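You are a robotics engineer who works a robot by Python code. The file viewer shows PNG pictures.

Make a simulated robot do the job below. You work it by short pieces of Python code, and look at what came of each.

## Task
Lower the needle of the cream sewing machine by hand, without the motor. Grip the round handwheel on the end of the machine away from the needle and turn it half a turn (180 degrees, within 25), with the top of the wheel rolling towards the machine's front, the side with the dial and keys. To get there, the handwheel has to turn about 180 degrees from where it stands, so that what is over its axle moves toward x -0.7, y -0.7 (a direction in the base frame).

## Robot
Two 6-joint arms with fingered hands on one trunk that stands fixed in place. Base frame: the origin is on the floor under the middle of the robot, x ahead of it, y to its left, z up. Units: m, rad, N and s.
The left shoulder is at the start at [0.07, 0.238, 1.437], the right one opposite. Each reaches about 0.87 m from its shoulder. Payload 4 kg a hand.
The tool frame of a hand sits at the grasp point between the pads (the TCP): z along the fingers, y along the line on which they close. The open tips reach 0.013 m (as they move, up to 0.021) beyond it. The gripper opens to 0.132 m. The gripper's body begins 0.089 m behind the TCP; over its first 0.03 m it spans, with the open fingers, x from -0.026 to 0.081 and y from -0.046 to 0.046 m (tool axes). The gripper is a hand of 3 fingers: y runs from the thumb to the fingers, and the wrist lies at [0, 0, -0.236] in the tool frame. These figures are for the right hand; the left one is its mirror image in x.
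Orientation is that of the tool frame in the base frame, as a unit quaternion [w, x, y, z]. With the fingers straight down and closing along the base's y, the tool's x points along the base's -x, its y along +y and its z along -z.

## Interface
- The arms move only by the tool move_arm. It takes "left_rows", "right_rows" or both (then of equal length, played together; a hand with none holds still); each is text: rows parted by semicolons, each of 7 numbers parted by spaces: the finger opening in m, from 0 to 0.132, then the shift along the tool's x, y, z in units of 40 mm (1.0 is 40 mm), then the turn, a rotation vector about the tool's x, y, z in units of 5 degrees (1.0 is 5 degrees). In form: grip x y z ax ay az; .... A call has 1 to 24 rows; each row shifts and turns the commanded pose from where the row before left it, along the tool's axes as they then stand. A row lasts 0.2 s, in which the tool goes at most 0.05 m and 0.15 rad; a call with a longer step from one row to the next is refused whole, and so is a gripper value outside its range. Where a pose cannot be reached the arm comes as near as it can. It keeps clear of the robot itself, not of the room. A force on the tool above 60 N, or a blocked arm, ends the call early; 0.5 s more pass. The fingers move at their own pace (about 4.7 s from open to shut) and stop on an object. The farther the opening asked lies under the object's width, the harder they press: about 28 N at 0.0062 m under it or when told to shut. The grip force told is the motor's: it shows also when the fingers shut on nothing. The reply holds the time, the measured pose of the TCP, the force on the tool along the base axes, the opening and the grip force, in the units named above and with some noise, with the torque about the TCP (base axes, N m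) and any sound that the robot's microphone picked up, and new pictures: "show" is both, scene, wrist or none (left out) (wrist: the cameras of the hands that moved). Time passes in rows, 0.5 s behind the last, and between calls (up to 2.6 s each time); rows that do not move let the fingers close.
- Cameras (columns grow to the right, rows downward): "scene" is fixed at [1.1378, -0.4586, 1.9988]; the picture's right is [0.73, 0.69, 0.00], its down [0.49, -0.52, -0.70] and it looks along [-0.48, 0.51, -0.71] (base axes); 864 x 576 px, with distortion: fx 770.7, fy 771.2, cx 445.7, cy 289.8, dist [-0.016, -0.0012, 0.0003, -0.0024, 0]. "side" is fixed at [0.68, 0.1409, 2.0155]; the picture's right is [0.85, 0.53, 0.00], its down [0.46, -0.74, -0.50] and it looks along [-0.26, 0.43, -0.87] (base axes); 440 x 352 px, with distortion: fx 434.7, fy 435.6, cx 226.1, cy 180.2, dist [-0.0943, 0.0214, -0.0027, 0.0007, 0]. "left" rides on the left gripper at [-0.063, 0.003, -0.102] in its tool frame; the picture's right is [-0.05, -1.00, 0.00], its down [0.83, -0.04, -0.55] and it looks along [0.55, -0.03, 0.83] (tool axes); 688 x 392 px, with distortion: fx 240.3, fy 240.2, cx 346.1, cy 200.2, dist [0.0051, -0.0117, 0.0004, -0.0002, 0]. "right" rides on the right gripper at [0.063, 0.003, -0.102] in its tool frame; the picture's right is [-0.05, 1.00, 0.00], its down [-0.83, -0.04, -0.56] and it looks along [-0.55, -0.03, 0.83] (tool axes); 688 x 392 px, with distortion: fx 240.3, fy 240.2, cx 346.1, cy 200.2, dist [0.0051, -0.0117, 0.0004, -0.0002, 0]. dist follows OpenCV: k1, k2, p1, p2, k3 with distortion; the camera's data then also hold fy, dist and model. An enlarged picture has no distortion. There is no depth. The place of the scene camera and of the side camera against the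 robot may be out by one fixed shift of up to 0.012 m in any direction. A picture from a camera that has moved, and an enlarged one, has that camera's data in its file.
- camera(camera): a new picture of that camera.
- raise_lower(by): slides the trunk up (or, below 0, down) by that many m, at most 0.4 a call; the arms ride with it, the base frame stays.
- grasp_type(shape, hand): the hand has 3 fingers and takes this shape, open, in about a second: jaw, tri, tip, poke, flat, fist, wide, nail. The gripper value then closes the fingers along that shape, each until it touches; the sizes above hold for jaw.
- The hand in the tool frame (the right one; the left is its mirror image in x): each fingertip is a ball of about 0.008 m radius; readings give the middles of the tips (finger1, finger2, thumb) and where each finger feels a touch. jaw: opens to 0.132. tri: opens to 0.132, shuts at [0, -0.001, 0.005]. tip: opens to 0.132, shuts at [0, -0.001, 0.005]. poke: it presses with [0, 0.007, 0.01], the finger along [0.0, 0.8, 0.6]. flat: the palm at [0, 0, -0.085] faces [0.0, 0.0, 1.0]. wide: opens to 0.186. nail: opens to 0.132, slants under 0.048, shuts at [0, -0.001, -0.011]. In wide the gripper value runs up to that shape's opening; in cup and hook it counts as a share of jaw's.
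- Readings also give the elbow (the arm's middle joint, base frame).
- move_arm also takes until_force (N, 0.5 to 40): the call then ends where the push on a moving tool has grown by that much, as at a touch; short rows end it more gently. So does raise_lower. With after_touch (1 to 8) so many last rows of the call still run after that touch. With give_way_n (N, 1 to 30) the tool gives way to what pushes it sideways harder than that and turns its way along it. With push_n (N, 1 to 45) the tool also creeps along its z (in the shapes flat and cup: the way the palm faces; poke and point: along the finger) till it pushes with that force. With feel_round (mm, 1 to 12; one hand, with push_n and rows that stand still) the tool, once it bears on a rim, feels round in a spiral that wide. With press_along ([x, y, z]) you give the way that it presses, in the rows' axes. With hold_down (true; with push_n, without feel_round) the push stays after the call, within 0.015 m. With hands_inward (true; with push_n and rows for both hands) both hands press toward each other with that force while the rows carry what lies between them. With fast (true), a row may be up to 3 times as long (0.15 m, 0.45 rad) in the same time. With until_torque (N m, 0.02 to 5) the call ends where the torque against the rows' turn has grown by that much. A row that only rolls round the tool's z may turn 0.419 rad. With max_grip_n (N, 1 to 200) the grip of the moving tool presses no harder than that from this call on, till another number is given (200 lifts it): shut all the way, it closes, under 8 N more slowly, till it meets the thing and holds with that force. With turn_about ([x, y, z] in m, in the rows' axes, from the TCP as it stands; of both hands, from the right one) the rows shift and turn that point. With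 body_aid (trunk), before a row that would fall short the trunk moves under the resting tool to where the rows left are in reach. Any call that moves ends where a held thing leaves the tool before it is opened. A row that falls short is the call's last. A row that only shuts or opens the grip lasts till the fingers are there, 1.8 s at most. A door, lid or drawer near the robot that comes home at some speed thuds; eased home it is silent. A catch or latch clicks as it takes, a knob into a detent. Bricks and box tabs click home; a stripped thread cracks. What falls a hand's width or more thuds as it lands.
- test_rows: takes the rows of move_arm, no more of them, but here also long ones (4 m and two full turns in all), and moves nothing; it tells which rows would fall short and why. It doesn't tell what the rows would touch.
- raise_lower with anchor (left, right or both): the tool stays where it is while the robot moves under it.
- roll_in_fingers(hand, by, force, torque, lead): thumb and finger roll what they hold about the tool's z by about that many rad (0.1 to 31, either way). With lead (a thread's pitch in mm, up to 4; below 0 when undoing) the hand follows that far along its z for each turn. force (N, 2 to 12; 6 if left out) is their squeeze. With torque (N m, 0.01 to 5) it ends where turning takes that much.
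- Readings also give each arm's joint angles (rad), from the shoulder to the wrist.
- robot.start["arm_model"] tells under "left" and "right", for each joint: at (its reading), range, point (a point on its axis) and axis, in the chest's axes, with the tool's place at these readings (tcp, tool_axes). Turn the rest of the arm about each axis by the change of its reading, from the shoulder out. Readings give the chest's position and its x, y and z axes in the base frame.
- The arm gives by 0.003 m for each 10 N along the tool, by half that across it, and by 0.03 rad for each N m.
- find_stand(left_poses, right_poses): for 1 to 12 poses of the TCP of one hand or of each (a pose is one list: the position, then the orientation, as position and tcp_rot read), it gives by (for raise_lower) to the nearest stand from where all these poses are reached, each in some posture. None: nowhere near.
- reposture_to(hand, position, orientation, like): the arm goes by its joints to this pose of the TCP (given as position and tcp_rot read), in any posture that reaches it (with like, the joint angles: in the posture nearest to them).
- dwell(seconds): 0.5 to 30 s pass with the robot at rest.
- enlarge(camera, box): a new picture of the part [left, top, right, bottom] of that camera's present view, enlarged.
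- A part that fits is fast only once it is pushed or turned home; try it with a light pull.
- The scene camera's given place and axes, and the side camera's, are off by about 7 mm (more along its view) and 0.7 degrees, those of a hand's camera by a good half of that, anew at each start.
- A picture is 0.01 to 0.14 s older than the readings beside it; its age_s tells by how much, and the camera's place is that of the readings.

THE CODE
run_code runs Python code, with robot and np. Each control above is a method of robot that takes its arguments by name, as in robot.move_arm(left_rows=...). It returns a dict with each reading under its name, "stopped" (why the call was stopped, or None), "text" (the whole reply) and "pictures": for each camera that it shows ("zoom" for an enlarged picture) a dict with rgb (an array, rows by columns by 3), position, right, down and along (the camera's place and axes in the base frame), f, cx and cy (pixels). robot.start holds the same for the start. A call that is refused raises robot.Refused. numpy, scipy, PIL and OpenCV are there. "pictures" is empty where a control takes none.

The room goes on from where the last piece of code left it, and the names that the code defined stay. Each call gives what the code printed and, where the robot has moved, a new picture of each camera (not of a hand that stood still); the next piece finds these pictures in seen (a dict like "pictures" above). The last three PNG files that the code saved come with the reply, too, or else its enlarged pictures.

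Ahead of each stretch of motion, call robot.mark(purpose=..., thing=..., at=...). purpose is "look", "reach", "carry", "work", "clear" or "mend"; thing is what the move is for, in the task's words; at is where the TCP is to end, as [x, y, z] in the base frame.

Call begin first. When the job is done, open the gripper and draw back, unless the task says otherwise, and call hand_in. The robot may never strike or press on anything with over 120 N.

Request:
begin()

```text
The code runs in /workdir/runs/start0.
clock: 0.0
left_position: [0.4122, 0.4647, 1.1758]
left_tcp_rot: [-0.001, 0.0, 1.0, -0.001]
left_ft_force: [0.5, 0.4, 0.3]
left_moment: [-0.04, 0.02, 0.0]
left_opening: 0.1319
left_finger_force: 0.0
left_shape: jaw
left_fingertips: [[-0.0121, 0.0738, 0.0051], [0.0116, 0.0738, 0.0049], [-0.0002, -0.075, 0.0043]]
left_joint angles: [0.12, 1.304, 0.0, 1.941, -1.778, 1.778, -1.206]
left_elbow: [0.1126, 0.5466, 1.3552]
right_position: [0.6566, -0.2368, 1.1597]
right_tcp_rot: [-0.001, 0.0, 1.0, -0.001]
right_ft_force: [0.1, 0.2, 0.1]
right_moment: [0.0, 0.01, -0.01]
right_opening: 0.1319
right_finger_force: 0.1
right_shape: jaw
right_fingertips: [[0.012, 0.0743, 0.0047], [-0.0119, 0.0738, 0.0043], [0.0, -0.0756, 0.0037]]
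right_joint angles: [1.0, 0.0, 0.0, 1.021, 0.0, -2.019, -1.571]
right_elbow: [0.3553, -0.2384, 1.2889]
trunk travel left (down, up): [-0.882, 0.058]
chest position: [0.0043, 0.0015, 1.4376]
chest axes: [[1.0, 0.0, -0.0028], [0.0, 1.0, -0.0011], [0.0028, 0.0011, 1.0]]
at 0 s; pictures: scene, right, left, side
```

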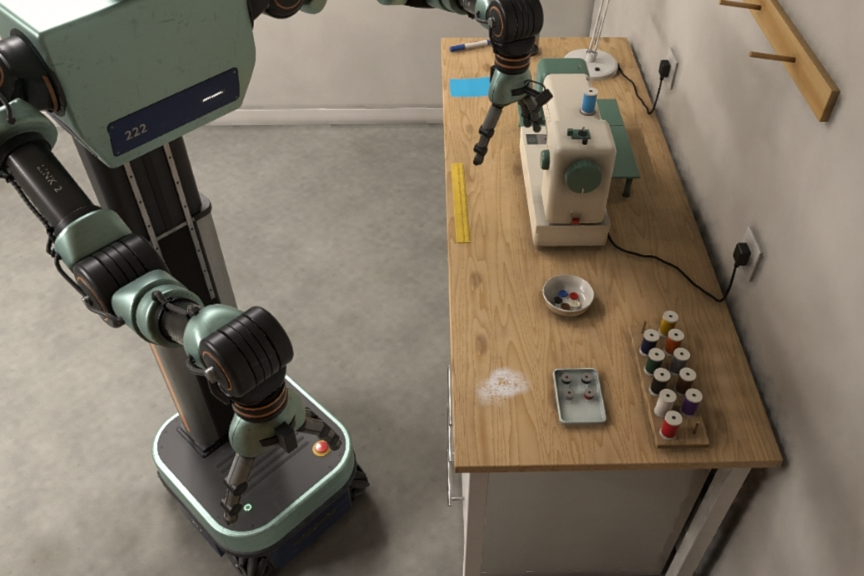

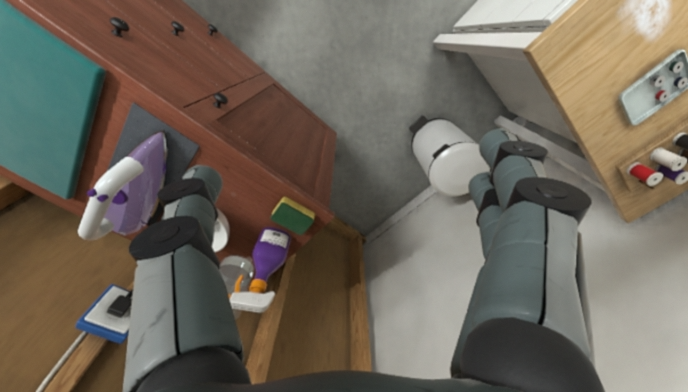

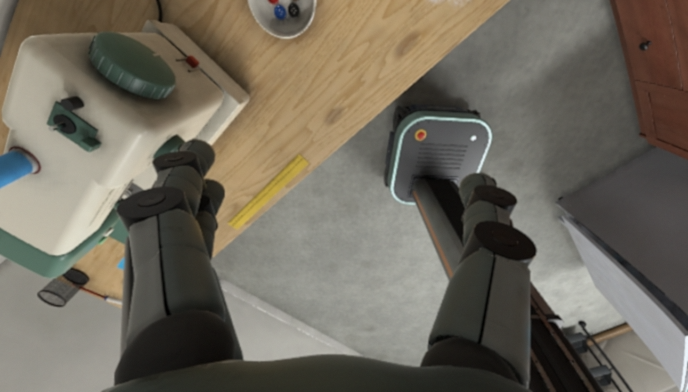

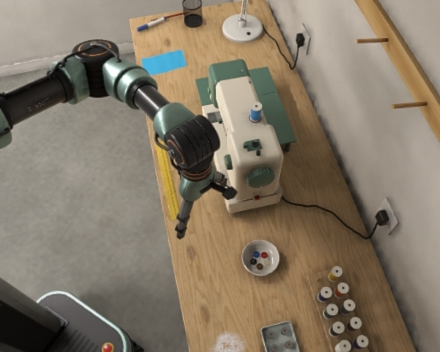

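```python
import numpy as np, cv2, json
from PIL import Image
S=robot.start
print(S.keys())
for k,v in S['pictures'].items():
    print(k,{a:(b if a!='rgb' else b.shape) for a,b in v.items()})
print(S['arm_model'])
z1=robot.enlarge(camera='scene',box=[510,110,654,254])
z2=robot.enlarge(camera='side',box=[215,130,305,220])
z3=robot.enlarge(camera='left',box=[60,0,230,130])
for i,z in enumerate([z1,z2,z3]):
    p=z['pictures']['zoom']
    print({a:(b if a!='rgb' else b.shape) for a,b in p.items()})
    Image.fromarray(p['rgb']).save(f'z{i}.png')
```

```text
dict_keys(['stopped', 'text', 'clock', 'left_position', 'left_tcp_rot', 'left_ft_force', 'left_moment', 'left_opening', 'left_finger_force', 'left_shape', 'left_fingertips', 'left_joint angles', 'left_elbow', 'right_position', 'right_tcp_rot', 'right_ft_force', 'right_moment', 'right_opening', 'right_finger_force', 'right_shape', 'right_fingertips', 'right_joint angles', 'right_elbow', 'trunk travel left (down, up)', 'chest position', 'chest axes', 'pictures', 'arm_model'])
scene {'position': array([ 1.1378, -0.4586,  1.9988]), 'right': array([0.7277, 0.6859, 0.    ]), 'down': array([ 0.4868, -0.5165, -0.7045]), 'along': array([-0.4832,  0.5126, -0.7097]), 'f': 770.7, 'cx': 445.7, 'cy': 289.8, 'fy': 771.2, 'dist': array([-0.016 , -0.0012,  0.0003, -0.0024,  0.    ]), 'model': 'radial', 'age_s': 0.119, 'rgb': (576, 864, 3)}
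right {'position': array([ 0.5946, -0.2339,  1.2622]), 'right': array([ 0.0522,  0.9986, -0.0035]), 'down': array([ 0.8318, -0.0415,  0.5535]), 'along': array([ 0.5526, -0.0318, -0.8328]), 'f': 240.3, 'cx': 346.1, 'cy': 200.2, 'fy': 240.2, 'dist': array([ 0.0051, -0.0117,  0.0004, -0.0002,  0.    ]), 'model': 'radial', 'age_s': 0.033, 'rgb': (392, 688, 3)}
left {'position': array([0.4754, 0.4696, 1.2778]), 'right': array([ 0.0497, -0.9988,  0.0015]), 'down': array([-0.8293, -0.0404,  0.5574]), 'along': array([-0.5567, -0.0289, -0.8303]), 'f': 240.3, 'cx': 346.1, 'cy': 200.2, 'fy': 240.2, 'dist': array([ 0.0051, -0.0117,  0.0004, -0.0002,  0.    ]), 'model': 'radial', 'age_s': 0.023, 'rgb': (392, 688, 3)}
side {'position': array([0.68  , 0.1409, 2.0155]), 'right': array([0.8496, 0.5274, 0.    ]), 'down': array([ 0.4565, -0.7355, -0.5007]), 'along': array([-0.2641,  0.4254, -0.8656]), 'f': 434.7, 'cx': 226.1, 'cy': 180.2, 'fy': 435.6, 'dist': array([-0.0943,  0.0214, -0.0027,  0.0007,  0.    ]), 'model': 'radial', 'age_s': 0.095, 'rgb': (352, 440, 3)}
{'left': {'at': [0.12078, 1.30341, 0.0, 1.9415, -1.77832, 1.77814, -1.20672], 'range': [[-1.15192, 2.96706], [-0.40143, 2.56563], [0.0, 0.0], [0.03491, 2.51327], [-2.86234, 2.86234], [-2.00713, 2.00713], [-3.00197, 3.00197]], 'point': [[0.0659, 0.1663, 0.0008], [0.0659, 0.2361, 0.0009], [0.0691, 0.3289, -0.0242], [0.1061, 0.5453, -0.0791], [0.2099, 0.5369, -0.0639], [0.4058, 0.4619, -0.019], [0.406, 0.462, -0.074]], 'axis': [[0.0, -1.0, -0.0011], [0.9924, -0.0001, 0.1234], [0.0, 0.0, 0.0], [0.119, -0.2632, -0.9574], [-0.9131, 0.3497, -0.2096], [0.3571, 0.9341, 0.0028], [-0.0046, -0.0012, 1.0]], 'slides': [False, False, False, False, False, False, False], 'tcp': [0.4069, 0.4622, -0.2553], 'tool_axes': [[-1.0, 0.0012, -0.0046],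 [0.0012, 1.0, 0.0012], [0.0046, 0.0012, -1.0]]}, 'right': {'at': [0.99938, 0.00017, 0.0, 1.02137, 0.00017, -2.019, -1.57097], 'range': [[-1.15192, 2.96706], [-0.40143, 2.56563], [0.0, 0.0], [0.03491, 2.51327], [-2.86234, 2.86234], [-2.00713, 2.00713], [-3.00197, 3.00197]], 'point': [[0.0659, -0.1694, 0.0004], [0.0659, -0.2392, 0.0004], [0.147, -0.2392, -0.0514], [0.3522, -0.2391, -0.147], [0.456, -0.2392, -0.1298], [0.6489, -0.2393, -0.0359], [0.6492, -0.2393, -0.0909]], 'axis': [[0.0, -1.0, -0.0011], [-0.5385, 0.0009, -0.8427], [0.0, 0.0, 0.0], [-0.0002, -1.0, -0.001], [0.8993, -0.0006, 0.4374], [-0.0002, -1.0, -0.001], [0.0046, 0.001, -1.0]], 'slides': [False, False, False, False, False, False, False], 'tcp': [0.65, -0.2391, -0.2723], 'tool_axes': [[-1.0, 0.0001, -0.0046], [0.0001, 1.0, 0.001], [0.0046, 0.001, -1.0]]}}
{'position': array([ 1.1378, -0.4586,  1.9988]), 'right': array([0.7277, 0.6859, 0.    ]), 'down': array([ 0.4868, -0.5165, -0.7045]), 'along': array([-0.4832,  0.5126, -0.7097]), 'f': 3070.6, 'cx': -113.2, 'cy': 718.4, 'age_s': 0.119, 'rgb': (576, 864, 3)}
{'position': array([0.68  , 0.1409, 2.0155]), 'right': array([0.8496, 0.5274, 0.    ]), 'down': array([ 0.4565, -0.7355, -0.5007]), 'along': array([-0.2641,  0.4254, -0.8656]), 'f': 1690.2, 'cx': 87.5, 'cy': 195.2, 'age_s': 0.095, 'rgb': (351, 440, 3)}
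{'position': array([0.4754, 0.4696, 1.2778]), 'right': array([ 0.0497, -0.9988,  0.0015]), 'down': array([-0.8293, -0.0404,  0.5574]), 'along': array([-0.5567, -0.0289, -0.8303]), 'f': 660.1, 'cx': 918.0, 'cy': 581.5, 'age_s': 0.023, 'rgb': (389, 688, 3)}
at 0 s; pictures: z0.png, z1.png, z2.png
```

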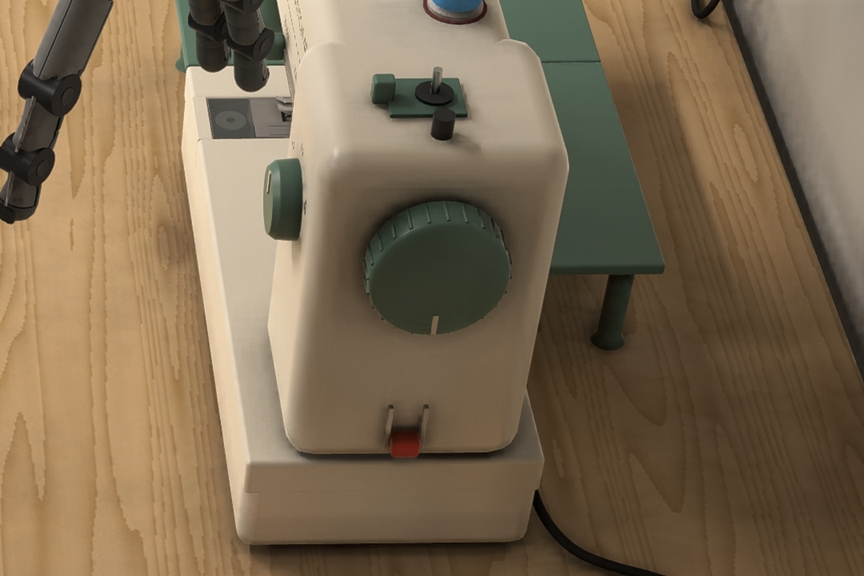

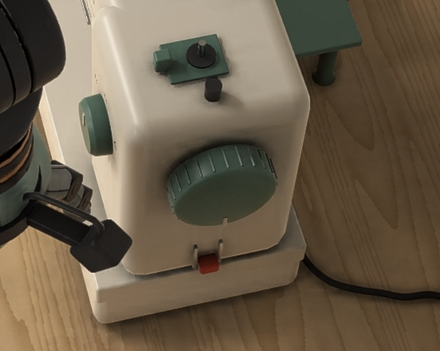

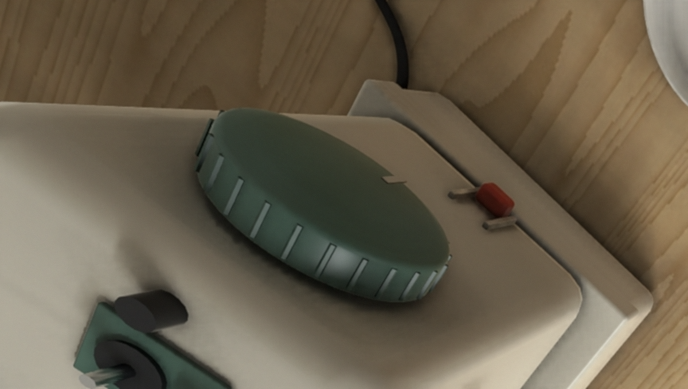

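```python
P1,P2,P3=[z['pictures']['zoom'] for z in (z1,z2,z3)]
def ray(p,u,v):
    if 'dist' in p:
        K=np.array([[p['f'],0,p['cx']],[0,p['fy'],p['cy']],[0,0,1]])
        x,y=cv2.undistortPoints(np.array([[[u,v]]],float),K,np.array(p['dist']))[0,0]
    else:
        x=(u-p['cx'])/p['f']; y=(v-p['cy'])/p['f']
    d=p['along']+x*p['right']+y*p['down']
    return np.array(p['position']),d/np.linalg.norm(d)
def proj(p,X):
    X=np.atleast_2d(X)-p['position']
    c=np.stack([X@p['right'],X@p['down'],X@p['along']],1)
    if 'dist' in p:
        K=np.array([[p['f'],0,p['cx']],[0,p['fy'],p['cy']],[0,0,1]])
        return cv2.projectPoints(c,np.zeros(3),np.zeros(3),K,np.array(p['dist']))[0][:,0]
    return np.stack([p['cx']+p['f']*c[:,0]/c[:,2],p['cy']+p['f']*c[:,1]/c[:,2]],1)
def tri(obs):
    A=np.zeros((3,3));b=np.zeros(3);rs=[ray(*o) for o in obs]
    for o,d in rs:
        M=np.eye(3)-np.outer(d,d);A+=M;b+=M@o
    X=np.linalg.solve(A,b)
    return X,[round(float(np.linalg.norm(np.cross(X-o,d))),4) for o,d in rs]
np.set_printoptions(precision=4,suppress=True)
pts={'mark_in':[(436,316),(225,217),(385,178)],'mark_out':[(434,334),(226,224),(404,181)],
'switch':[(405,441),(208,262),(495,198)],'pin':[(438,69),(201,44),(86,380)],'black_top':[(443,114),(212,84),(135,313)],
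'guardL':[(391,406),(196,246),(485,226)],'guardR':[(427,406),(220,241),(450,194)]}
for k,v in pts.items():
    print(k,tri([(P1,*v[0]),(P2,*v[1]),(P3,*v[2])]),tri([(P1,*v[0]),(P3,*v[2])]),tri([(P1,*v[0]),(P2,*v[1])]))
z4=robot.enlarge(camera='scene',box=[530,140,638,212])
z5=robot.enlarge(camera='side',box=[235,157,285,197])
z6=robot.enlarge(camera='left',box=[70,25,200,105])
for i,z in enumerate([z4,z5,z6]):
    p=z['pictures']['zoom']
    print({a:(b if a!='rgb' else b.shape) for a,b in p.items()})
    Image.fromarray(p['rgb']).save(f'z{i}.png')
```

```text
mark_in (array([0.4576, 0.6763, 0.9927]), [0.0081, 0.0025, 0.0106]) (array([0.4585, 0.6719, 0.996 ]), [0.0093, 0.0093]) (array([0.4617, 0.6769, 1.    ]), [0.0025, 0.0025])
mark_out (array([0.4569, 0.6788, 0.9789]), [0.008, 0.0032, 0.0111]) (array([0.4571, 0.6746, 0.9819]), [0.0095, 0.0095]) (array([0.4617, 0.6788, 0.987 ]), [0.0019, 0.0019])
switch (array([0.4444, 0.6881, 0.8947]), [0.0063, 0.0021, 0.0084]) (array([0.4447, 0.6854, 0.8966]), [0.0073, 0.0073]) (array([0.4475, 0.6898, 0.8982]), [0.002, 0.002])
pin (array([0.398 , 0.7413, 1.078 ]), [0.0142, 0.0013, 0.0151]) (array([0.4032, 0.7304, 1.0859]), [0.0145, 0.0145]) (array([0.4072, 0.7292, 1.1026]), [0.0038, 0.0038])
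black_top (array([0.419 , 0.7185, 1.0729]), [0.0125, 0.0025, 0.0148]) (array([0.4253, 0.7036, 1.0839]), [0.0134, 0.0134]) (array([0.4256, 0.7115, 1.0921]), [0.0032, 0.0032])
guardL (array([0.4344, 0.6846, 0.9161]), [0.0062, 0.0022, 0.0084]) (array([0.4345, 0.6821, 0.9179]), [0.0073, 0.0073]) (array([0.4379, 0.6858, 0.9202]), [0.0019, 0.0019])
guardR (array([0.4471, 0.6995, 0.9133]), [0.0074, 0.0017, 0.0091]) (array([0.4472, 0.6975, 0.9148]), [0.0082, 0.0082]) (array([0.4512, 0.6997, 0.9193]), [0.0027, 0.0027])
{'position': array([ 1.1378, -0.4586,  1.9988]), 'right': array([0.7277, 0.6859, 0.    ]), 'down': array([ 0.4868, -0.5165, -0.7045]), 'along': array([-0.4832,  0.5126, -0.7097]), 'f': 6129.4, 'cx': -671.8, 'cy': 1194.3, 'age_s': 0.119, 'rgb': (576, 864, 3)}
{'position': array([0.68  , 0.1409, 2.0155]), 'right': array([0.8496, 0.5274, 0.    ]), 'down': array([ 0.4565, -0.7355, -0.5007]), 'along': array([-0.2641,  0.4254, -0.8656]), 'f': 3806.6, 'cx': -77.3, 'cy': 203.0, 'age_s': 0.095, 'rgb': (351, 440, 3)}
{'position': array([0.4754, 0.4696, 1.2778]), 'right': array([ 0.0497, -0.9988,  0.0015]), 'down': array([-0.8293, -0.0404,  0.5574]), 'along': array([-0.5567, -0.0289, -0.8303]), 'f': 1077.0, 'cx': 1313.3, 'cy': 815.9, 'age_s': 0.023, 'rgb': (389, 688, 3)}
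at 0 s; pictures: z0.png, z1.png, z2.png
```

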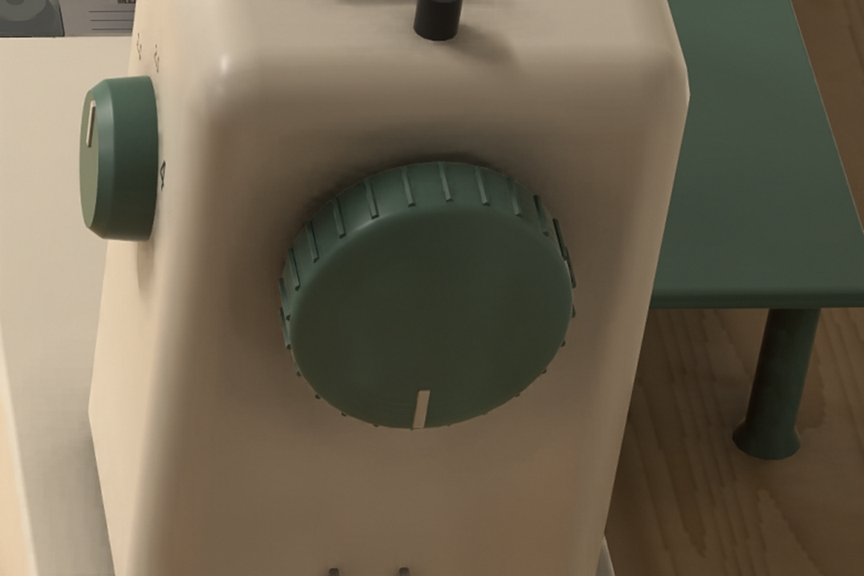

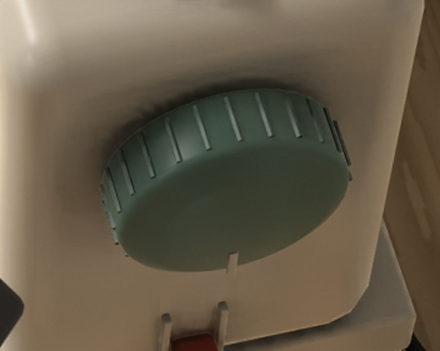

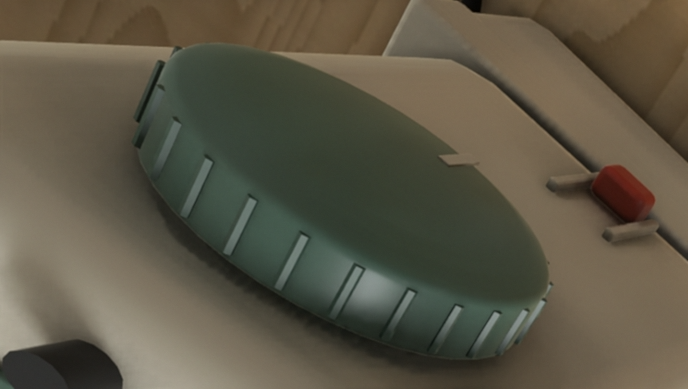

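```python
from scipy.spatial.transform import Rotation as Rot
P4,P5,P6=[z['pictures']['zoom'] for z in (z4,z5,z6)]
def Rq(q): return Rot.from_quat([q[1],q[2],q[3],q[0]]).as_matrix()
def qR(R):
    q=Rot.from_matrix(R).as_quat(); return [float(q[3]),float(q[0]),float(q[1]),float(q[2])]
def tips(r,h): return np.array(r[h+'_position'])+np.array(r[h+'_fingertips'])@Rq(r[h+'_tcp_rot']).T
TL,TR=tips(S,'left'),tips(S,'right')
print(TL,TR)
za=robot.enlarge(camera='scene',box=[455,100,563,172])['pictures']['zoom']
zb=robot.enlarge(camera='scene',box=[200,415,365,535])['pictures']['zoom']
zc=robot.enlarge(camera='side',box=[160,165,260,245])['pictures']['zoom']
def draw(p,X,name,s=1,col=(255,0,0),r=4):
    im=cv2.resize(p['rgb'].copy(),None,fx=s,fy=s,interpolation=cv2.INTER_CUBIC)
    uv=proj(p,X)
    for u,v in uv: cv2.circle(im,(int(round((u+.5)*s-.5)),int(round((v+.5)*s-.5))),r,col,1)
    Image.fromarray(im).save(name); return uv
print(draw(za,TL,'z0.png'),draw(zb,TR,'z1.png'),draw(zc,TL,'z2.png',2))
```

```text
[[0.4243 0.5385 1.1705]
 [0.4006 0.5385 1.1708]
 [0.4124 0.3897 1.1716]] [[ 0.6446 -0.1625  1.1549]
 [ 0.6685 -0.163   1.1552]
 [ 0.6566 -0.3124  1.1562]]
[[626.2352 328.5553]
 [548.0131 288.3145]
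 [167.1824 581.3811]] [[631.8671 152.6462]
 [689.1286 205.9372]
 [194.5511 557.933 ]] [[276.1475  93.4343]
 [236.9422  71.9071]
 [ 89.4498 312.1307]]
at 0 s; pictures: z0.png, z1.png, z2.png
```

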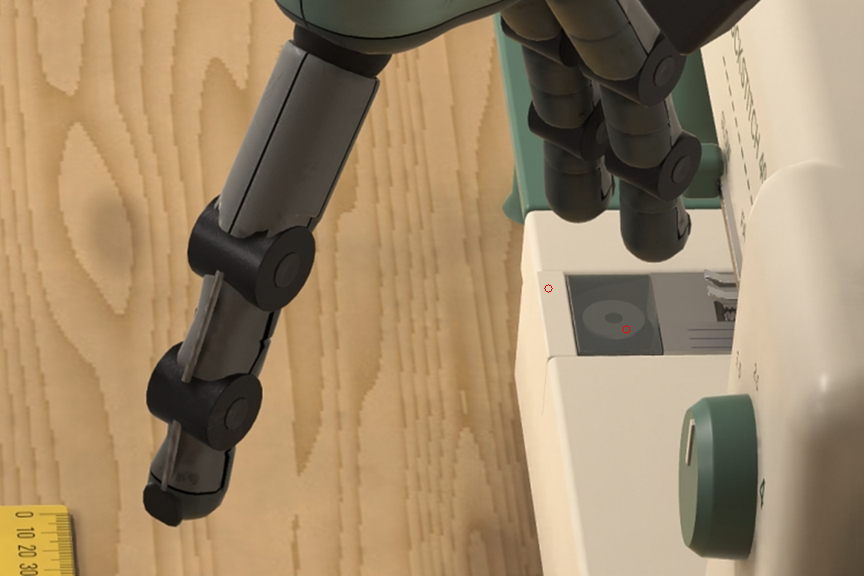

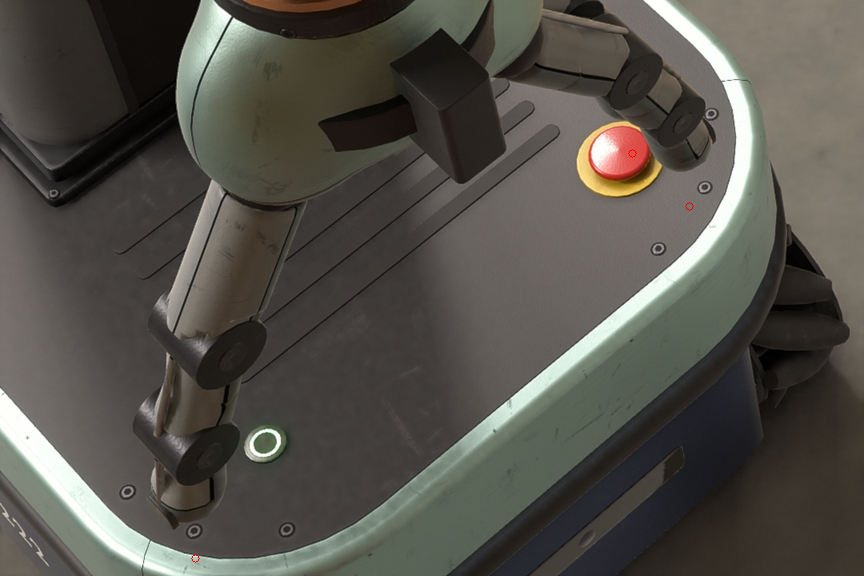

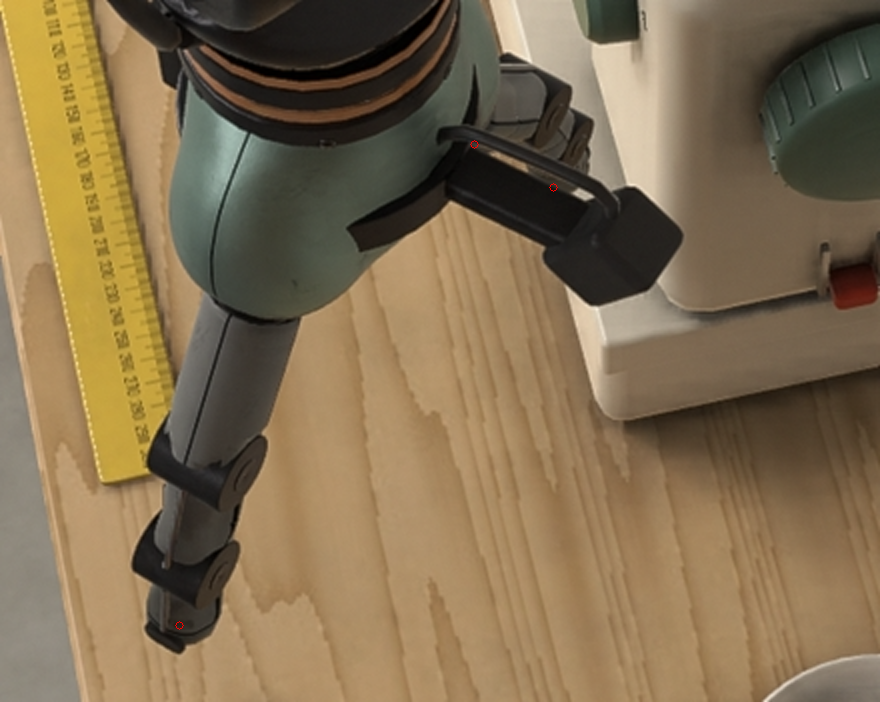

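```python
from scipy.optimize import least_squares
def corr(p,c):
    q=dict(p); R=Rot.from_rotvec(c[3:6]).as_matrix()
    q['position']=np.array(p['position'])+c[:3]
    for k in('right','down','along'): q[k]=R@np.array(p[k])
    return q
names=list(pts.keys())
known=[(0,za,TL[0],(653,230)),(0,za,TL[1],(577,192)),(0,za,TL[2],(190,485)),(0,zb,TR[1],(685,145)),(0,zb,TR[2],(190,492)),(1,zc,TL[2],(92.8,305))]
rim=[(0,P4,[(290,335),(297,368),(320,398),(348,415),(380,425),(420,429),(455,425),(490,412),(520,393),(545,368),(563,338),(572,300)]),
     (1,P5,[(120,243),(130,257),(160,269),(195,272),(230,268),(270,256),(305,237),(333,212),(348,185)]),
     (2,P6,[(185,48),(215,43),(260,51),(320,74),(380,103),(440,138),(490,175),(525,214),(546,255)])]
def circ(C,yaw,r,n=720,off=0):
    a=np.array([np.cos(yaw),np.sin(yaw),0]); h=np.array([-a[1],a[0],0]); t=np.linspace(0,2*np.pi,n)
    return C+off*a+r*(np.outer(np.cos(t),h)+np.outer(np.sin(t),[0,0,1]))
def dist_poly(uv,pt):
    A=uv[:-1];B=uv[1:];d=B-A;t=np.clip(((pt-A)*d).sum(1)/(d*d).sum(1),0,1);Q=A+t[:,None]*d
    D=np.linalg.norm(Q-pt,axis=1);i=D.argmin();return D[i]*np.sign(d[i,0]*(pt-A[i])[1]-d[i,1]*(pt-A[i])[0])
def res(x):
    cs=x[:18].reshape(3,6);C=x[18:21];yaw=x[21];r=x[22];X=x[23:].reshape(-1,3);o=[]
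    o+=list(cs[0]/np.array([.008]*3+[.009]*3))+list(cs[1]/np.array([.008]*3+[.009]*3))+list(cs[2]/np.array([.003]*3+[.005]*3))
    for ci,p,Xk,uv in known: o+=list((proj(corr(p,cs[ci]),Xk)[0]-uv)/(p['f']*.0015))
    for i,k in enumerate(names):
        for ci,p in enumerate((P1,P2,P3)): o+=list((proj(corr(p,cs[ci]),X[i])[0]-pts[k][ci])/2)
    cc=circ(C,yaw,r,240)
    for ci,p,l in rim:
        uv=proj(corr(p,cs[ci]),cc)
        o+=[dist_poly(uv,np.array(q,float))/2.5 for q in l]
    return np.array(o)
x0=np.r_[np.zeros(18),.457,.678,1.02,-np.pi/4,.04,np.concatenate([tri([(P1,*v[0]),(P2,*v[1]),(P3,*v[2])])[0] for v in pts.values()])]
f=least_squares(res,x0,x_scale=.01)
x=f.x;cs=x[:18].reshape(3,6);print(cs,x[18:21],np.degrees(x[21]),x[22]);print(dict(zip(names,x[23:].reshape(-1,3))));print(f.fun.round(1))
cov=np.linalg.inv(f.jac.T@f.jac);print(np.sqrt(np.diag(cov))[18:23])
C=x[18:21].copy();yaw=x[21];rw=x[22]
for i,p in enumerate((P4,P5,P6)):
    draw(corr(p,cs[i]),np.r_[circ(C,yaw,rw,60),circ(C,yaw,rw,60,-.02),[C]],f'z{i}.png',r=1,s=1 if i!=1 else 2)
```

```text
[[ 0.0014  0.0047 -0.0046 -0.0103 -0.0102  0.0078]
 [ 0.0036 -0.0037 -0.0059  0.0022  0.0052  0.0008]
 [-0.0014  0.0001  0.0038  0.0022  0.0002  0.0007]] [0.4445 0.7016 0.9694] -44.42868907680448 0.03749237719690083
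{'mark_in': array([0.4481, 0.6982, 0.9494]), 'mark_out': array([0.4464, 0.7014, 0.9335]), 'switch': array([0.4328, 0.7125, 0.8421]), 'pin': array([0.3894, 0.7561, 1.0515]), 'black_top': array([0.4106, 0.7349, 1.0434]), 'guardL': array([0.421 , 0.7108, 0.8622]), 'guardR': array([0.4357, 0.7248, 0.8624])}
[ 0.2  0.6 -0.6 -1.1 -1.1  0.9  0.5 -0.5 -0.7  0.2  0.6  0.1 -0.5  0.
  1.3  0.4  0.   0.1 -0.1 -0.2 -0.3 -0.5 -0.3 -0.4  0.4 -0.1  0.1 -0.
 -0.   0.5  0.1 -0.1  0.4  0.4  0.   0.3 -0.3  0.4 -0.7  0.1 -0.5 -0.2
  0.2 -0.1  0.3  0.4 -0.   0.3 -0.4 -0.2  1.1  0.2  0.1  0.2  0.2 -0.
  0.9  1.  -0.   0.7  0.1 -0.  -0.1 -0.4  0.2 -0.2 -0.  -0.2  0.6 -0.3
  0.4  0.   0.6  0.4 -0.1 -0.6 -0.7 -0.1  0.5  0.4  0.2 -0.1 -0.2  0.3
  0.  -0.4 -0.6  0.   0.5  0.9  0.6  0.1  0.2 -0.1 -0.1 -0.4 -1.1 -0.7
  0.5  1.4  0.7 -0.8]
[0.002  0.003  0.0032 0.014  0.0003]
at 0 s; pictures: z0.png, z1.png, z2.png
```

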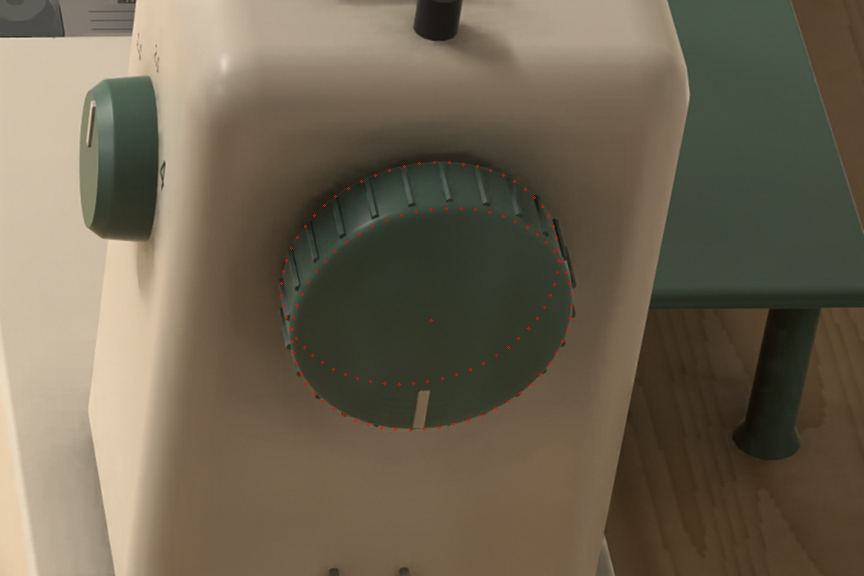

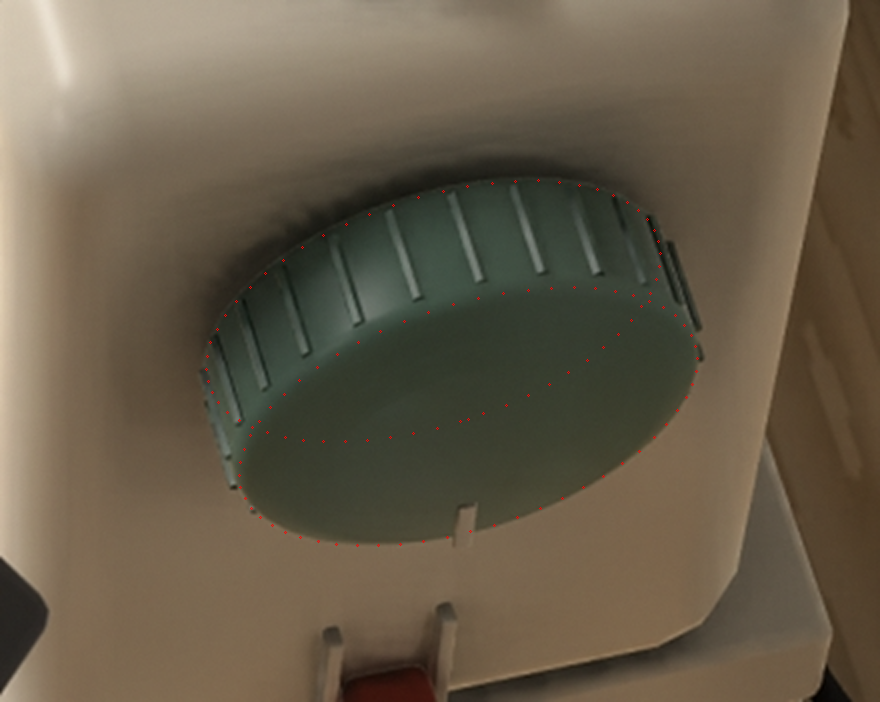

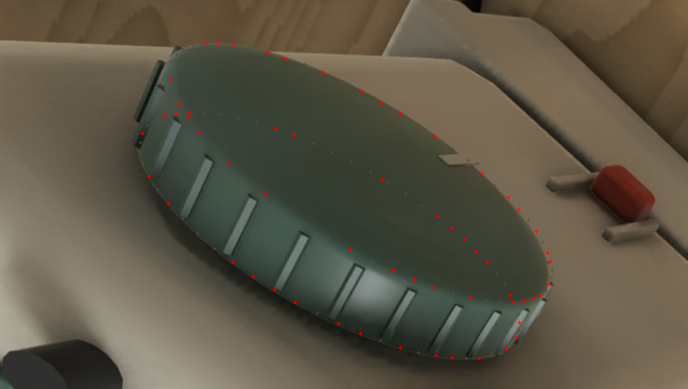

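```python
PS=corr(S['pictures']['scene'],cs[0]);PD=corr(S['pictures']['side'],cs[1]);PL=corr(S['pictures']['left'],cs[2]);PR=S['pictures']['right']
Q1,Q2,Q3=corr(P1,cs[0]),corr(P2,cs[1]),corr(P3,cs[2])
def onz(p,u,v,z):
    o,d=ray(p,u,v);return o+d*(z-o[2])/d[2]
print('red btn',tri([(PS,574,296),(PD,263,254),(PL,272,0)]))
print('blue btn',tri([(PS,563,293),(PD,256,254),(PL,280,13)]))
print('ruler',tri([(PS,463,242),(PL,304,161)]))
print('base corner',tri([(Q1,541,460),(Q2,305,246),(Q3,367,80)]),tri([(Q1,247,463),(Q2,85,287),(Q3,651,291)]))
print('table corner',tri([(PS,456,466),(PR,527,50)]),tri([(PS,782,461),(PR,627,222)]))
zt=0.78
for uv in[(456,466),(782,461),(442,38),(628,37)]: print(onz(PS,*uv,zt))
for z in (0.83,):
    a=onz(Q1,247,463,z);b=onz(Q1,188,70,z);c=onz(Q1,541,460,z);print(a,b,c,np.degrees(np.arctan2(*(a-b)[[1,0]])),np.degrees(np.arctan2(*(c-a)[[1,0]])))
AM=S['arm_model']
CH=np.array(S['chest position']);CA=np.array(S['chest axes']).T
def fk(q,dz=0,h='left',allp=False):
    m=AM[h];R=np.eye(3);t=np.zeros(3);ps=[]
    for i in range(7):
        p=np.array(m['point'][i]);ps.append(R@p+t)
        ax=np.array(m['axis'][i])
        if np.linalg.norm(ax)<.5: continue
        Ri=Rot.from_rotvec(ax/np.linalg.norm(ax)*(q[i]-m['at'][i])).as_matrix()
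        t=R@(p-Ri@p)+t;R=R@Ri
    o=CH+[0,0,dz]
    P=o+CA@(R@np.array(m['tcp'])+t);RR=CA@R@np.array(m['tool_axes']).T
    if allp: return P,RR,o+np.array(ps)@CA.T
    return P,RR
q0=np.array(S['left_joint angles']);print(fk(q0,allp=True))
rng=np.array(AM['left']['range']);idx=[0,1,3,4,5,6]
def ik(P,R,dz,qs,lim=True):
    def e(v):
        q=np.zeros(7);q[idx]=v;p,r=fk(q,dz);return np.r_[p-P,.3*Rot.from_matrix(r@R.T).as_rotvec()]
    kw=dict(bounds=(rng[idx,0],rng[idx,1])) if lim else {}
    v0=np.clip(np.array(qs)[idx],rng[idx,0]+1e-3,rng[idx,1]-1e-3) if lim else np.array(qs)[idx]
    f=least_squares(e,v0,**kw);q=np.zeros(7);q[idx]=f.x;return q,np.linalg.norm(f.fun)
n=np.array([np.cos(yaw),np.sin(yaw),0])
def Rt(roll,zax=None):
    z=-n if zax is None else zax
    xx=np.array([0,0,-1.]);xx=xx-z*(xx@z);xx/=np.linalg.norm(xx);y=np.cross(z,xx)
    return np.stack([xx,y,z],1)@Rot.from_rotvec([0,0,np.radians(roll)]).as_matrix()
G=C-0.008*n
rs=np.random.RandomState(0)
for dz in(-.25,-.3,-.35,-.4,-.45,-.5):
    sols=[]
    for k in range(14):
        q,e=ik(G,Rt(0),dz,rs.uniform(rng[:,0],rng[:,1]))
        if e<.02 and not any(np.abs(q-s).max()<.05 for s,_ in sols): sols.append((q,e))
    for q,e in sols: print(dz,q.round(2),round(e,4),fk(q,dz,allp=True)[2][3])
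print(robot.find_stand(left_poses=[list(map(float,G))+qR(Rt(r)) for r in(90,0,-90)])['text'])
```

```text
red btn (array([0.5251, 0.6015, 0.7428]), [0.0016, 0.0012, 0.0006])
blue btn (array([0.5067, 0.587 , 0.7501]), [0.0004, 0.0008, 0.0006])
ruler (array([0.2245, 0.5602, 0.7444]), [0.0014, 0.0014])
base corner (array([0.4853, 0.7786, 0.8181]), [0.0009, 0.0004, 0.0009]) (array([0.3763, 0.6365, 0.8428]), [0.0031, 0.0146, 0.0117])
table corner (array([0.6249, 0.1109, 0.7229]), [0.0023, 0.0023]) (array([1.0641, 0.5462, 0.728 ]), [0.0019, 0.0019])
[0.6469 0.0878 0.78  ]
[1.0681 0.5031 0.78  ]
[-0.4527  1.193   0.78  ]
[-0.0272  1.6149  0.78  ]
[0.3716 0.6465 0.83  ] [0.095  0.9252 0.83  ] [0.4917 0.7652 0.83  ] -45.21517124033809 44.65714908267263
(array([0.4103, 0.4636, 1.1805]), array([[-1.    ,  0.    ,  0.0009],
       [-0.    ,  1.    ,  0.0003],
       [-0.0009,  0.0003, -1.    ]]), array([[0.0702, 0.1678, 1.438 ],
       [0.0702, 0.2376, 1.4381],
       [0.0733, 0.3304, 1.4129],
       [0.1101, 0.5468, 1.3578],
       [0.214 , 0.5384, 1.3726],
       [0.4101, 0.4636, 1.4168],
       [0.4101, 0.4636, 1.3618]]))
-0.25 [1.08 0.48 0.   0.19 1.88 1.84 0.26] 0.013 [0.3346 0.3864 1.0806]
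-0.25 [ 1.08  0.48  0.    0.19 -1.26 -1.84 -2.88] 0.0129 [0.3346 0.3865 1.0806]
-0.3 [1.16 0.5  0.   0.19 1.82 1.86 0.18] 0.0011 [0.3405 0.3905 1.0532]
-0.35 [ 1.05  0.53  0.    0.54  1.8   1.92 -0.08] 0.0 [0.3251 0.3984 0.975 ]
-0.35 [ 0.99  0.53  0.    0.65 -1.33 -1.93  3.  ] 0.0059 [0.3169 0.4007 0.961 ]
-0.35 [1.33 0.51 0.   0.03 1.74 1.86 0.18] 0.0064 [0.3497 0.393  1.0512]
-0.4 [ 1.41  0.51  0.    0.03 -1.47 -1.87 -3.  ] 0.0169 [0.3506 0.3951 1.0237]
-0.4 [ 1.07  0.54  0.    0.66 -1.39 -1.93  2.92] 0.0 [0.3249 0.4033 0.9319]
-0.4 [1.42 0.51 0.   0.03 1.67 1.87 0.1 ] 0.0124 [0.3506 0.3953 1.0267]
-0.4 [ 1.07  0.54  0.    0.66  1.75  1.93 -0.22] 0.0 [0.3251 0.4032 0.9321]
-0.45 [-1.14  2.57  0.    0.8   1.47 -1.89 -2.7 ] 0.0104 [0.3273 0.4122 1.0722]
-0.45 [ 1.13  0.55  0.    0.7   1.69  1.91 -0.33] 0.0 [0.3302 0.4055 0.8996]
-0.45 [ 1.13  0.55  0.    0.7  -1.45 -1.91  2.81] 0.0 [0.3301 0.4055 0.8993]
-0.45 [-1.14  2.57  0.    0.8  -1.67  1.89  0.45] 0.0105 [0.3273 0.4122 1.0722]
-0.5 [-1.05  2.57  0.    0.8   1.41 -1.92 -2.78] 0.0109 [0.3185 0.4122 1.0454]
-0.5 [ 1.23  0.55  0.    0.7  -1.52 -1.89  2.72] 0.0 [0.3376 0.4052 0.8748]
-0.5 [-1.05  2.57  0.    0.8  -1.74  1.92  0.36] 0.011 [0.3185 0.4122 1.0454]
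-0.5 [ 1.23  0.55  0.    0.69  1.62  1.89 -0.42] 0.0 [0.3377 0.4051 0.875 ]
by: None
at 0 s; pictures: scene, side
```

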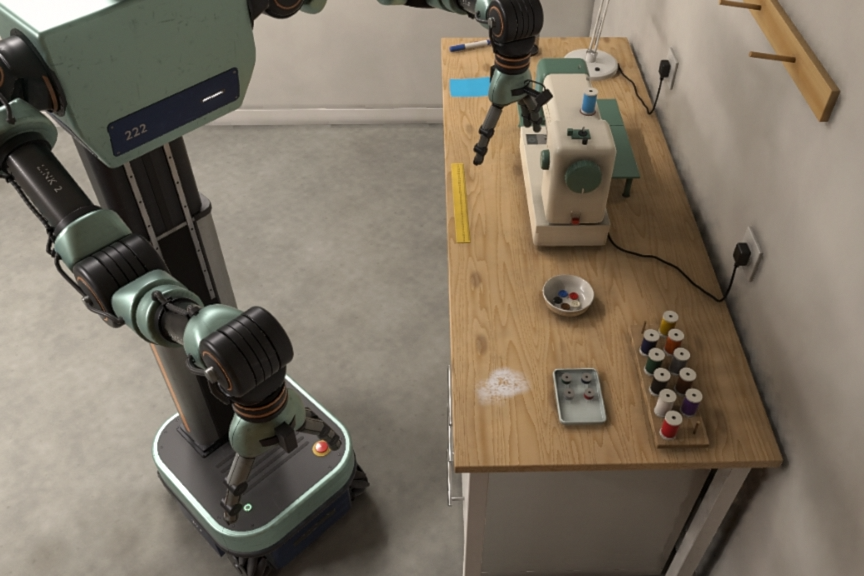

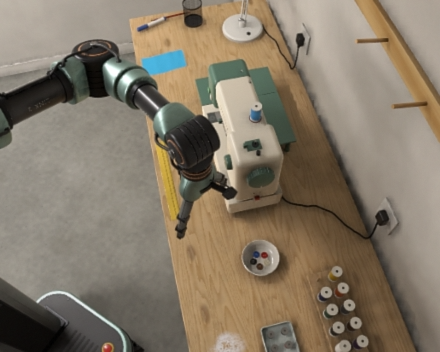

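```python
yaw=np.radians(-45.0);n=np.array([np.cos(yaw),np.sin(yaw),0]);G=C-0.008*n
def zax(ly,lp=0):
    a=np.radians(135-ly);b=np.radians(lp)
    return np.array([np.cos(a)*np.cos(b),np.sin(a)*np.cos(b),-np.sin(b)])
for ly,lp in[(0,0),(4,0),(8,0),(0,10),(12,0)]:
    out=[]
    for r in range(-180,180,45):
        out.append((r,robot.find_stand(left_poses=[list(map(float,G))+qR(Rt(r,zax(ly,lp)))])['by']))
    print(ly,lp,out)
```

```text
0 0 [(-180, None), (-135, None), (-90, None), (-45, None), (0, None), (45, None), (90, None), (135, None)]
4 0 [(-180, -0.4), (-135, -0.4), (-90, -0.4), (-45, -0.4), (0, -0.4), (45, -0.4), (90, -0.4), (135, -0.4)]
8 0 [(-180, -0.4), (-135, -0.4), (-90, -0.4), (-45, -0.4), (0, -0.4), (45, -0.4), (90, -0.4), (135, -0.4)]
0 10 [(-180, None), (-135, None), (-90, None), (-45, None), (0, None), (45, None), (90, None), (135, None)]
12 0 [(-180, -0.4), (-135, -0.4), (-90, -0.4), (-45, -0.4), (0, -0.4), (45, -0.4), (90, -0.4), (135, -0.4)]
at 0 s; pictures: scene, side
```

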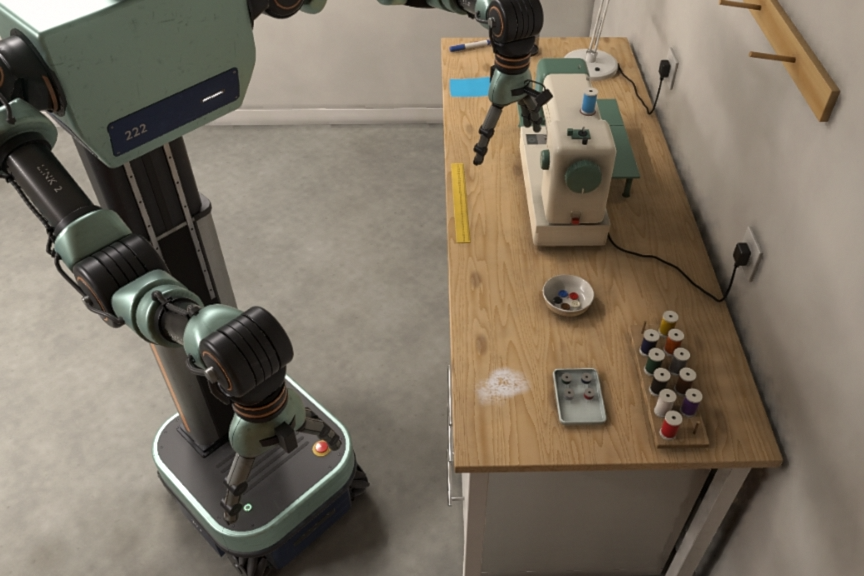

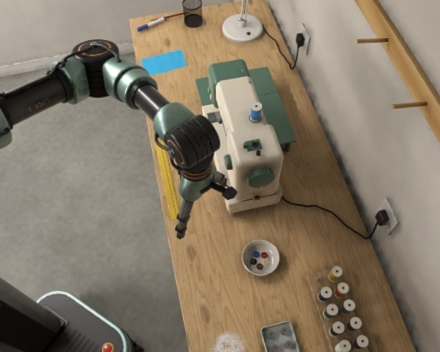

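```python
print('peg tip',tri([(PS,751,54),(PD,393,106)]),'root',tri([(PS,793,59),(PD,425,104)]))
print('peg2 tip',tri([(PS,721,2),(PD,357,41)]))
print('plug',tri([(PS,741,254),(PD,382,217)]))
dz=-0.40
for back,ly in[(.04,0),(.04,4),(.05,6),(.06,8),(.07,10)]:
    Pp=C+back*n
    q,e=ik(Pp,Rt(-90,zax(ly)),dz,[1.07,.54,0,.66,-1.39,-1.93,-1.79])
    print(back,ly,q.round(2),round(e,4),robot.find_stand(left_poses=[list(map(float,Pp))+qR(Rt(-90,zax(ly)))])['by'])
for ly in (1,2,3):
    q,e=ik(G,Rt(-90,zax(ly)),dz,[1.07,.54,0,.66,-1.39,-1.93,-1.79])
    print(ly,q.round(3),robot.find_stand(left_poses=[list(map(float,G))+qR(Rt(-90,zax(ly)))])['by'])
q1,e=ik(C+.055*n,Rt(-90,zax(8)),dz,[1.07,.54,0,.66,-1.39,-1.93,-1.79])
pa=fk(q0)[0];pb=fk(q1)[0];u=(pb-pa)/np.linalg.norm(pb-pa)
for s in np.linspace(0,1,11):
    p,R,ps=fk(q0+(q1-q0)*s,0,allp=True)
    print(round(s,1),p,R[:,2],ps[5],round((p[0]+p[1])*.7071,3),round(np.linalg.norm(np.cross(p-pa,u)),3))
```

```text
peg tip (array([0.6685, 0.8271, 1.3029]), [0.0003, 0.0003]) root (array([0.7265, 0.8778, 1.2956]), [0.0003, 0.0003])
peg2 tip (array([0.5257, 0.9721, 1.302 ]), [0.0002, 0.0002])
plug (array([0.779 , 0.8214, 0.8894]), [0.002, 0.002])
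0.04 0 [ 1.21  0.45  0.    0.44 -1.46 -1.95 -1.69] 0.0 None
0.04 4 [ 1.06  0.46  0.    0.7  -1.43 -1.92 -1.82] 0.0 None
0.05 6 [ 1.04  0.44  0.    0.75 -1.44 -1.91 -1.84] 0.0 None
0.06 8 [ 1.02  0.43  0.    0.8  -1.44 -1.9  -1.87] 0.0 -0.5
0.07 10 [ 1.    0.41  0.    0.84 -1.44 -1.88 -1.88] 0.0 -0.4
1 [ 1.023  0.548  0.     0.733 -1.377 -1.917 -1.83 ] None
2 [ 0.997  0.552  0.     0.778 -1.367 -1.911 -1.85 ] None
3 [ 0.972  0.555  0.     0.819 -1.357 -1.906 -1.868] -0.5
0.0 [0.4103 0.4636 1.1805] [ 0.0009  0.0003 -1.    ] [0.4101 0.4636 1.4168] 0.618 0.0
0.1 [0.5171 0.4378 1.2067] [ 0.391  -0.2211 -0.8935] [0.4247 0.49   1.4179] 0.675 0.11
0.2 [0.6108 0.4364 1.2718] [ 0.725  -0.3243 -0.6076] [0.4394 0.513  1.4154] 0.74 0.201
0.3 [0.6761 0.4655 1.3573] [ 0.9341 -0.2793 -0.2223] [0.4553 0.5315 1.4099] 0.807 0.258
0.4 [0.7053 0.522  1.4405] [ 0.982  -0.0955  0.1631] [0.4732 0.5446 1.402 ] 0.868 0.272
0.5 [0.6992 0.5942 1.501 ] [0.87   0.182  0.4582] [0.4936 0.5512 1.3927] 0.915 0.244
0.6 [0.6659 0.6656 1.5263] [0.6313 0.4856 0.6047] [0.5167 0.5508 1.3834] 0.941 0.185
0.7 [0.6171 0.7186 1.5146] [0.3166 0.7433 0.5894] [0.5423 0.543  1.3753] 0.944 0.115
0.8 [0.5648 0.7394 1.4741] [-0.0206  0.8968  0.4421] [0.5696 0.5275 1.3696] 0.922 0.051
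0.9 [0.5183 0.7206 1.42  ] [-0.3365  0.9151  0.2224] [0.5978 0.5044 1.3674] 0.876 0.014
1.0 [0.4834 0.6627 1.3694] [-0.6018  0.7986 -0.    ] [0.6256 0.474  1.3694] 0.81 0.0
at 0 s; pictures: scene, side
```

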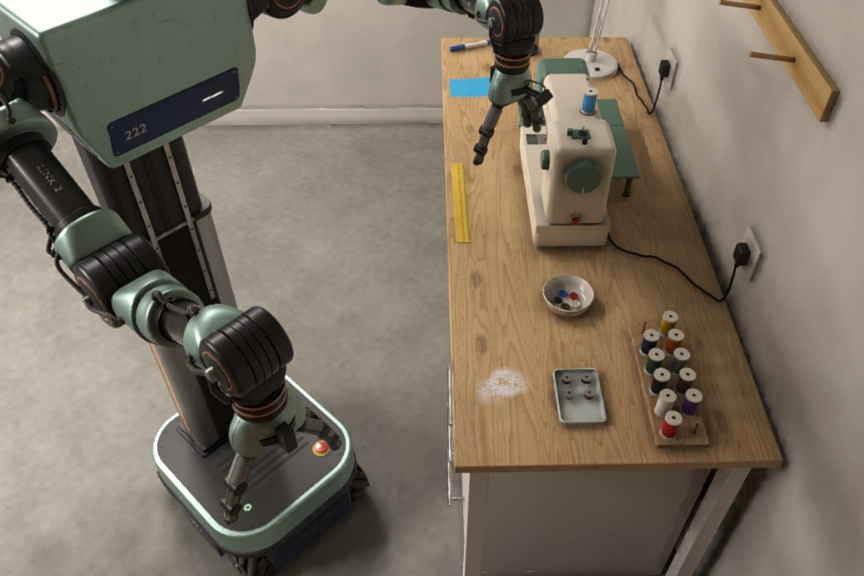

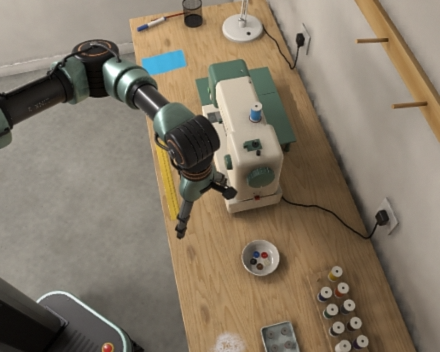

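```python
def rows_from(poses,P0,R0,grips):
    out=[];P,R=np.array(P0),R0
    if np.isscalar(grips): grips=[grips]*len(poses)
    for (p,r),g in zip(poses,grips):
        d=R.T@(p-P)/.04;a=np.degrees(Rot.from_matrix(R.T@r).as_rotvec())/5
        out.append(' '.join(f'{v:.4f}' for v in(g,*d,*a)));P,R=p,r
    return '; '.join(out)
def steps(poses,P0,R0):
    L=[(np.array(P0),R0)]+list(poses)
    return np.array([(np.linalg.norm(b[0]-a[0]),Rot.from_matrix(a[1].T@b[1]).magnitude()) for a,b in zip(L,L[1:])])
P0=np.array(S['left_position']);R0=Rq(S['left_tcp_rot'])
up=np.array([0,0,.4])
PRE=C+.055*n;RPRE=Rt(-90,zax(6))
off=P0-fk(q0)[0]
q1,e=ik(PRE+up,RPRE,0,q1);print(q1,e)
def path(s):
    p,R=fk(q0+(q1-q0)*s);return p+off*(1-s),R
ss=np.linspace(0,1,201);pp=[path(s) for s in ss];st=steps(pp[1:],*pp[0])
cost=np.r_[0,np.cumsum(np.maximum(st[:,0]/.05,st[:,1]/.15))];print(cost[-1],st.sum(0))
def samp(N): return [path(s) for s in np.interp(np.linspace(0,cost[-1],N+1)[1:],cost,ss)]
poses=samp(19)+[(G+up,Rt(-90))]+[(G+up,Rt(r)) for r in(-135,-180,-225,-275)]
t=robot.test_rows(left_rows=rows_from(poses,P0,R0,.11));print(t['text'])
```

```text
[ 1.0538  0.4331  0.      0.7297 -1.4451 -1.9118 -1.834 ] 8.11471859687991e-14
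28.50125013152807 [0.9361 4.2752]
every row is in reach
left fingertips at the last pose, as now bent (base frame): [[0.438, 0.713, 1.447], [0.421, 0.696, 1.445], [0.44, 0.714, 1.298]]
at 0 s; pictures: scene, side
```

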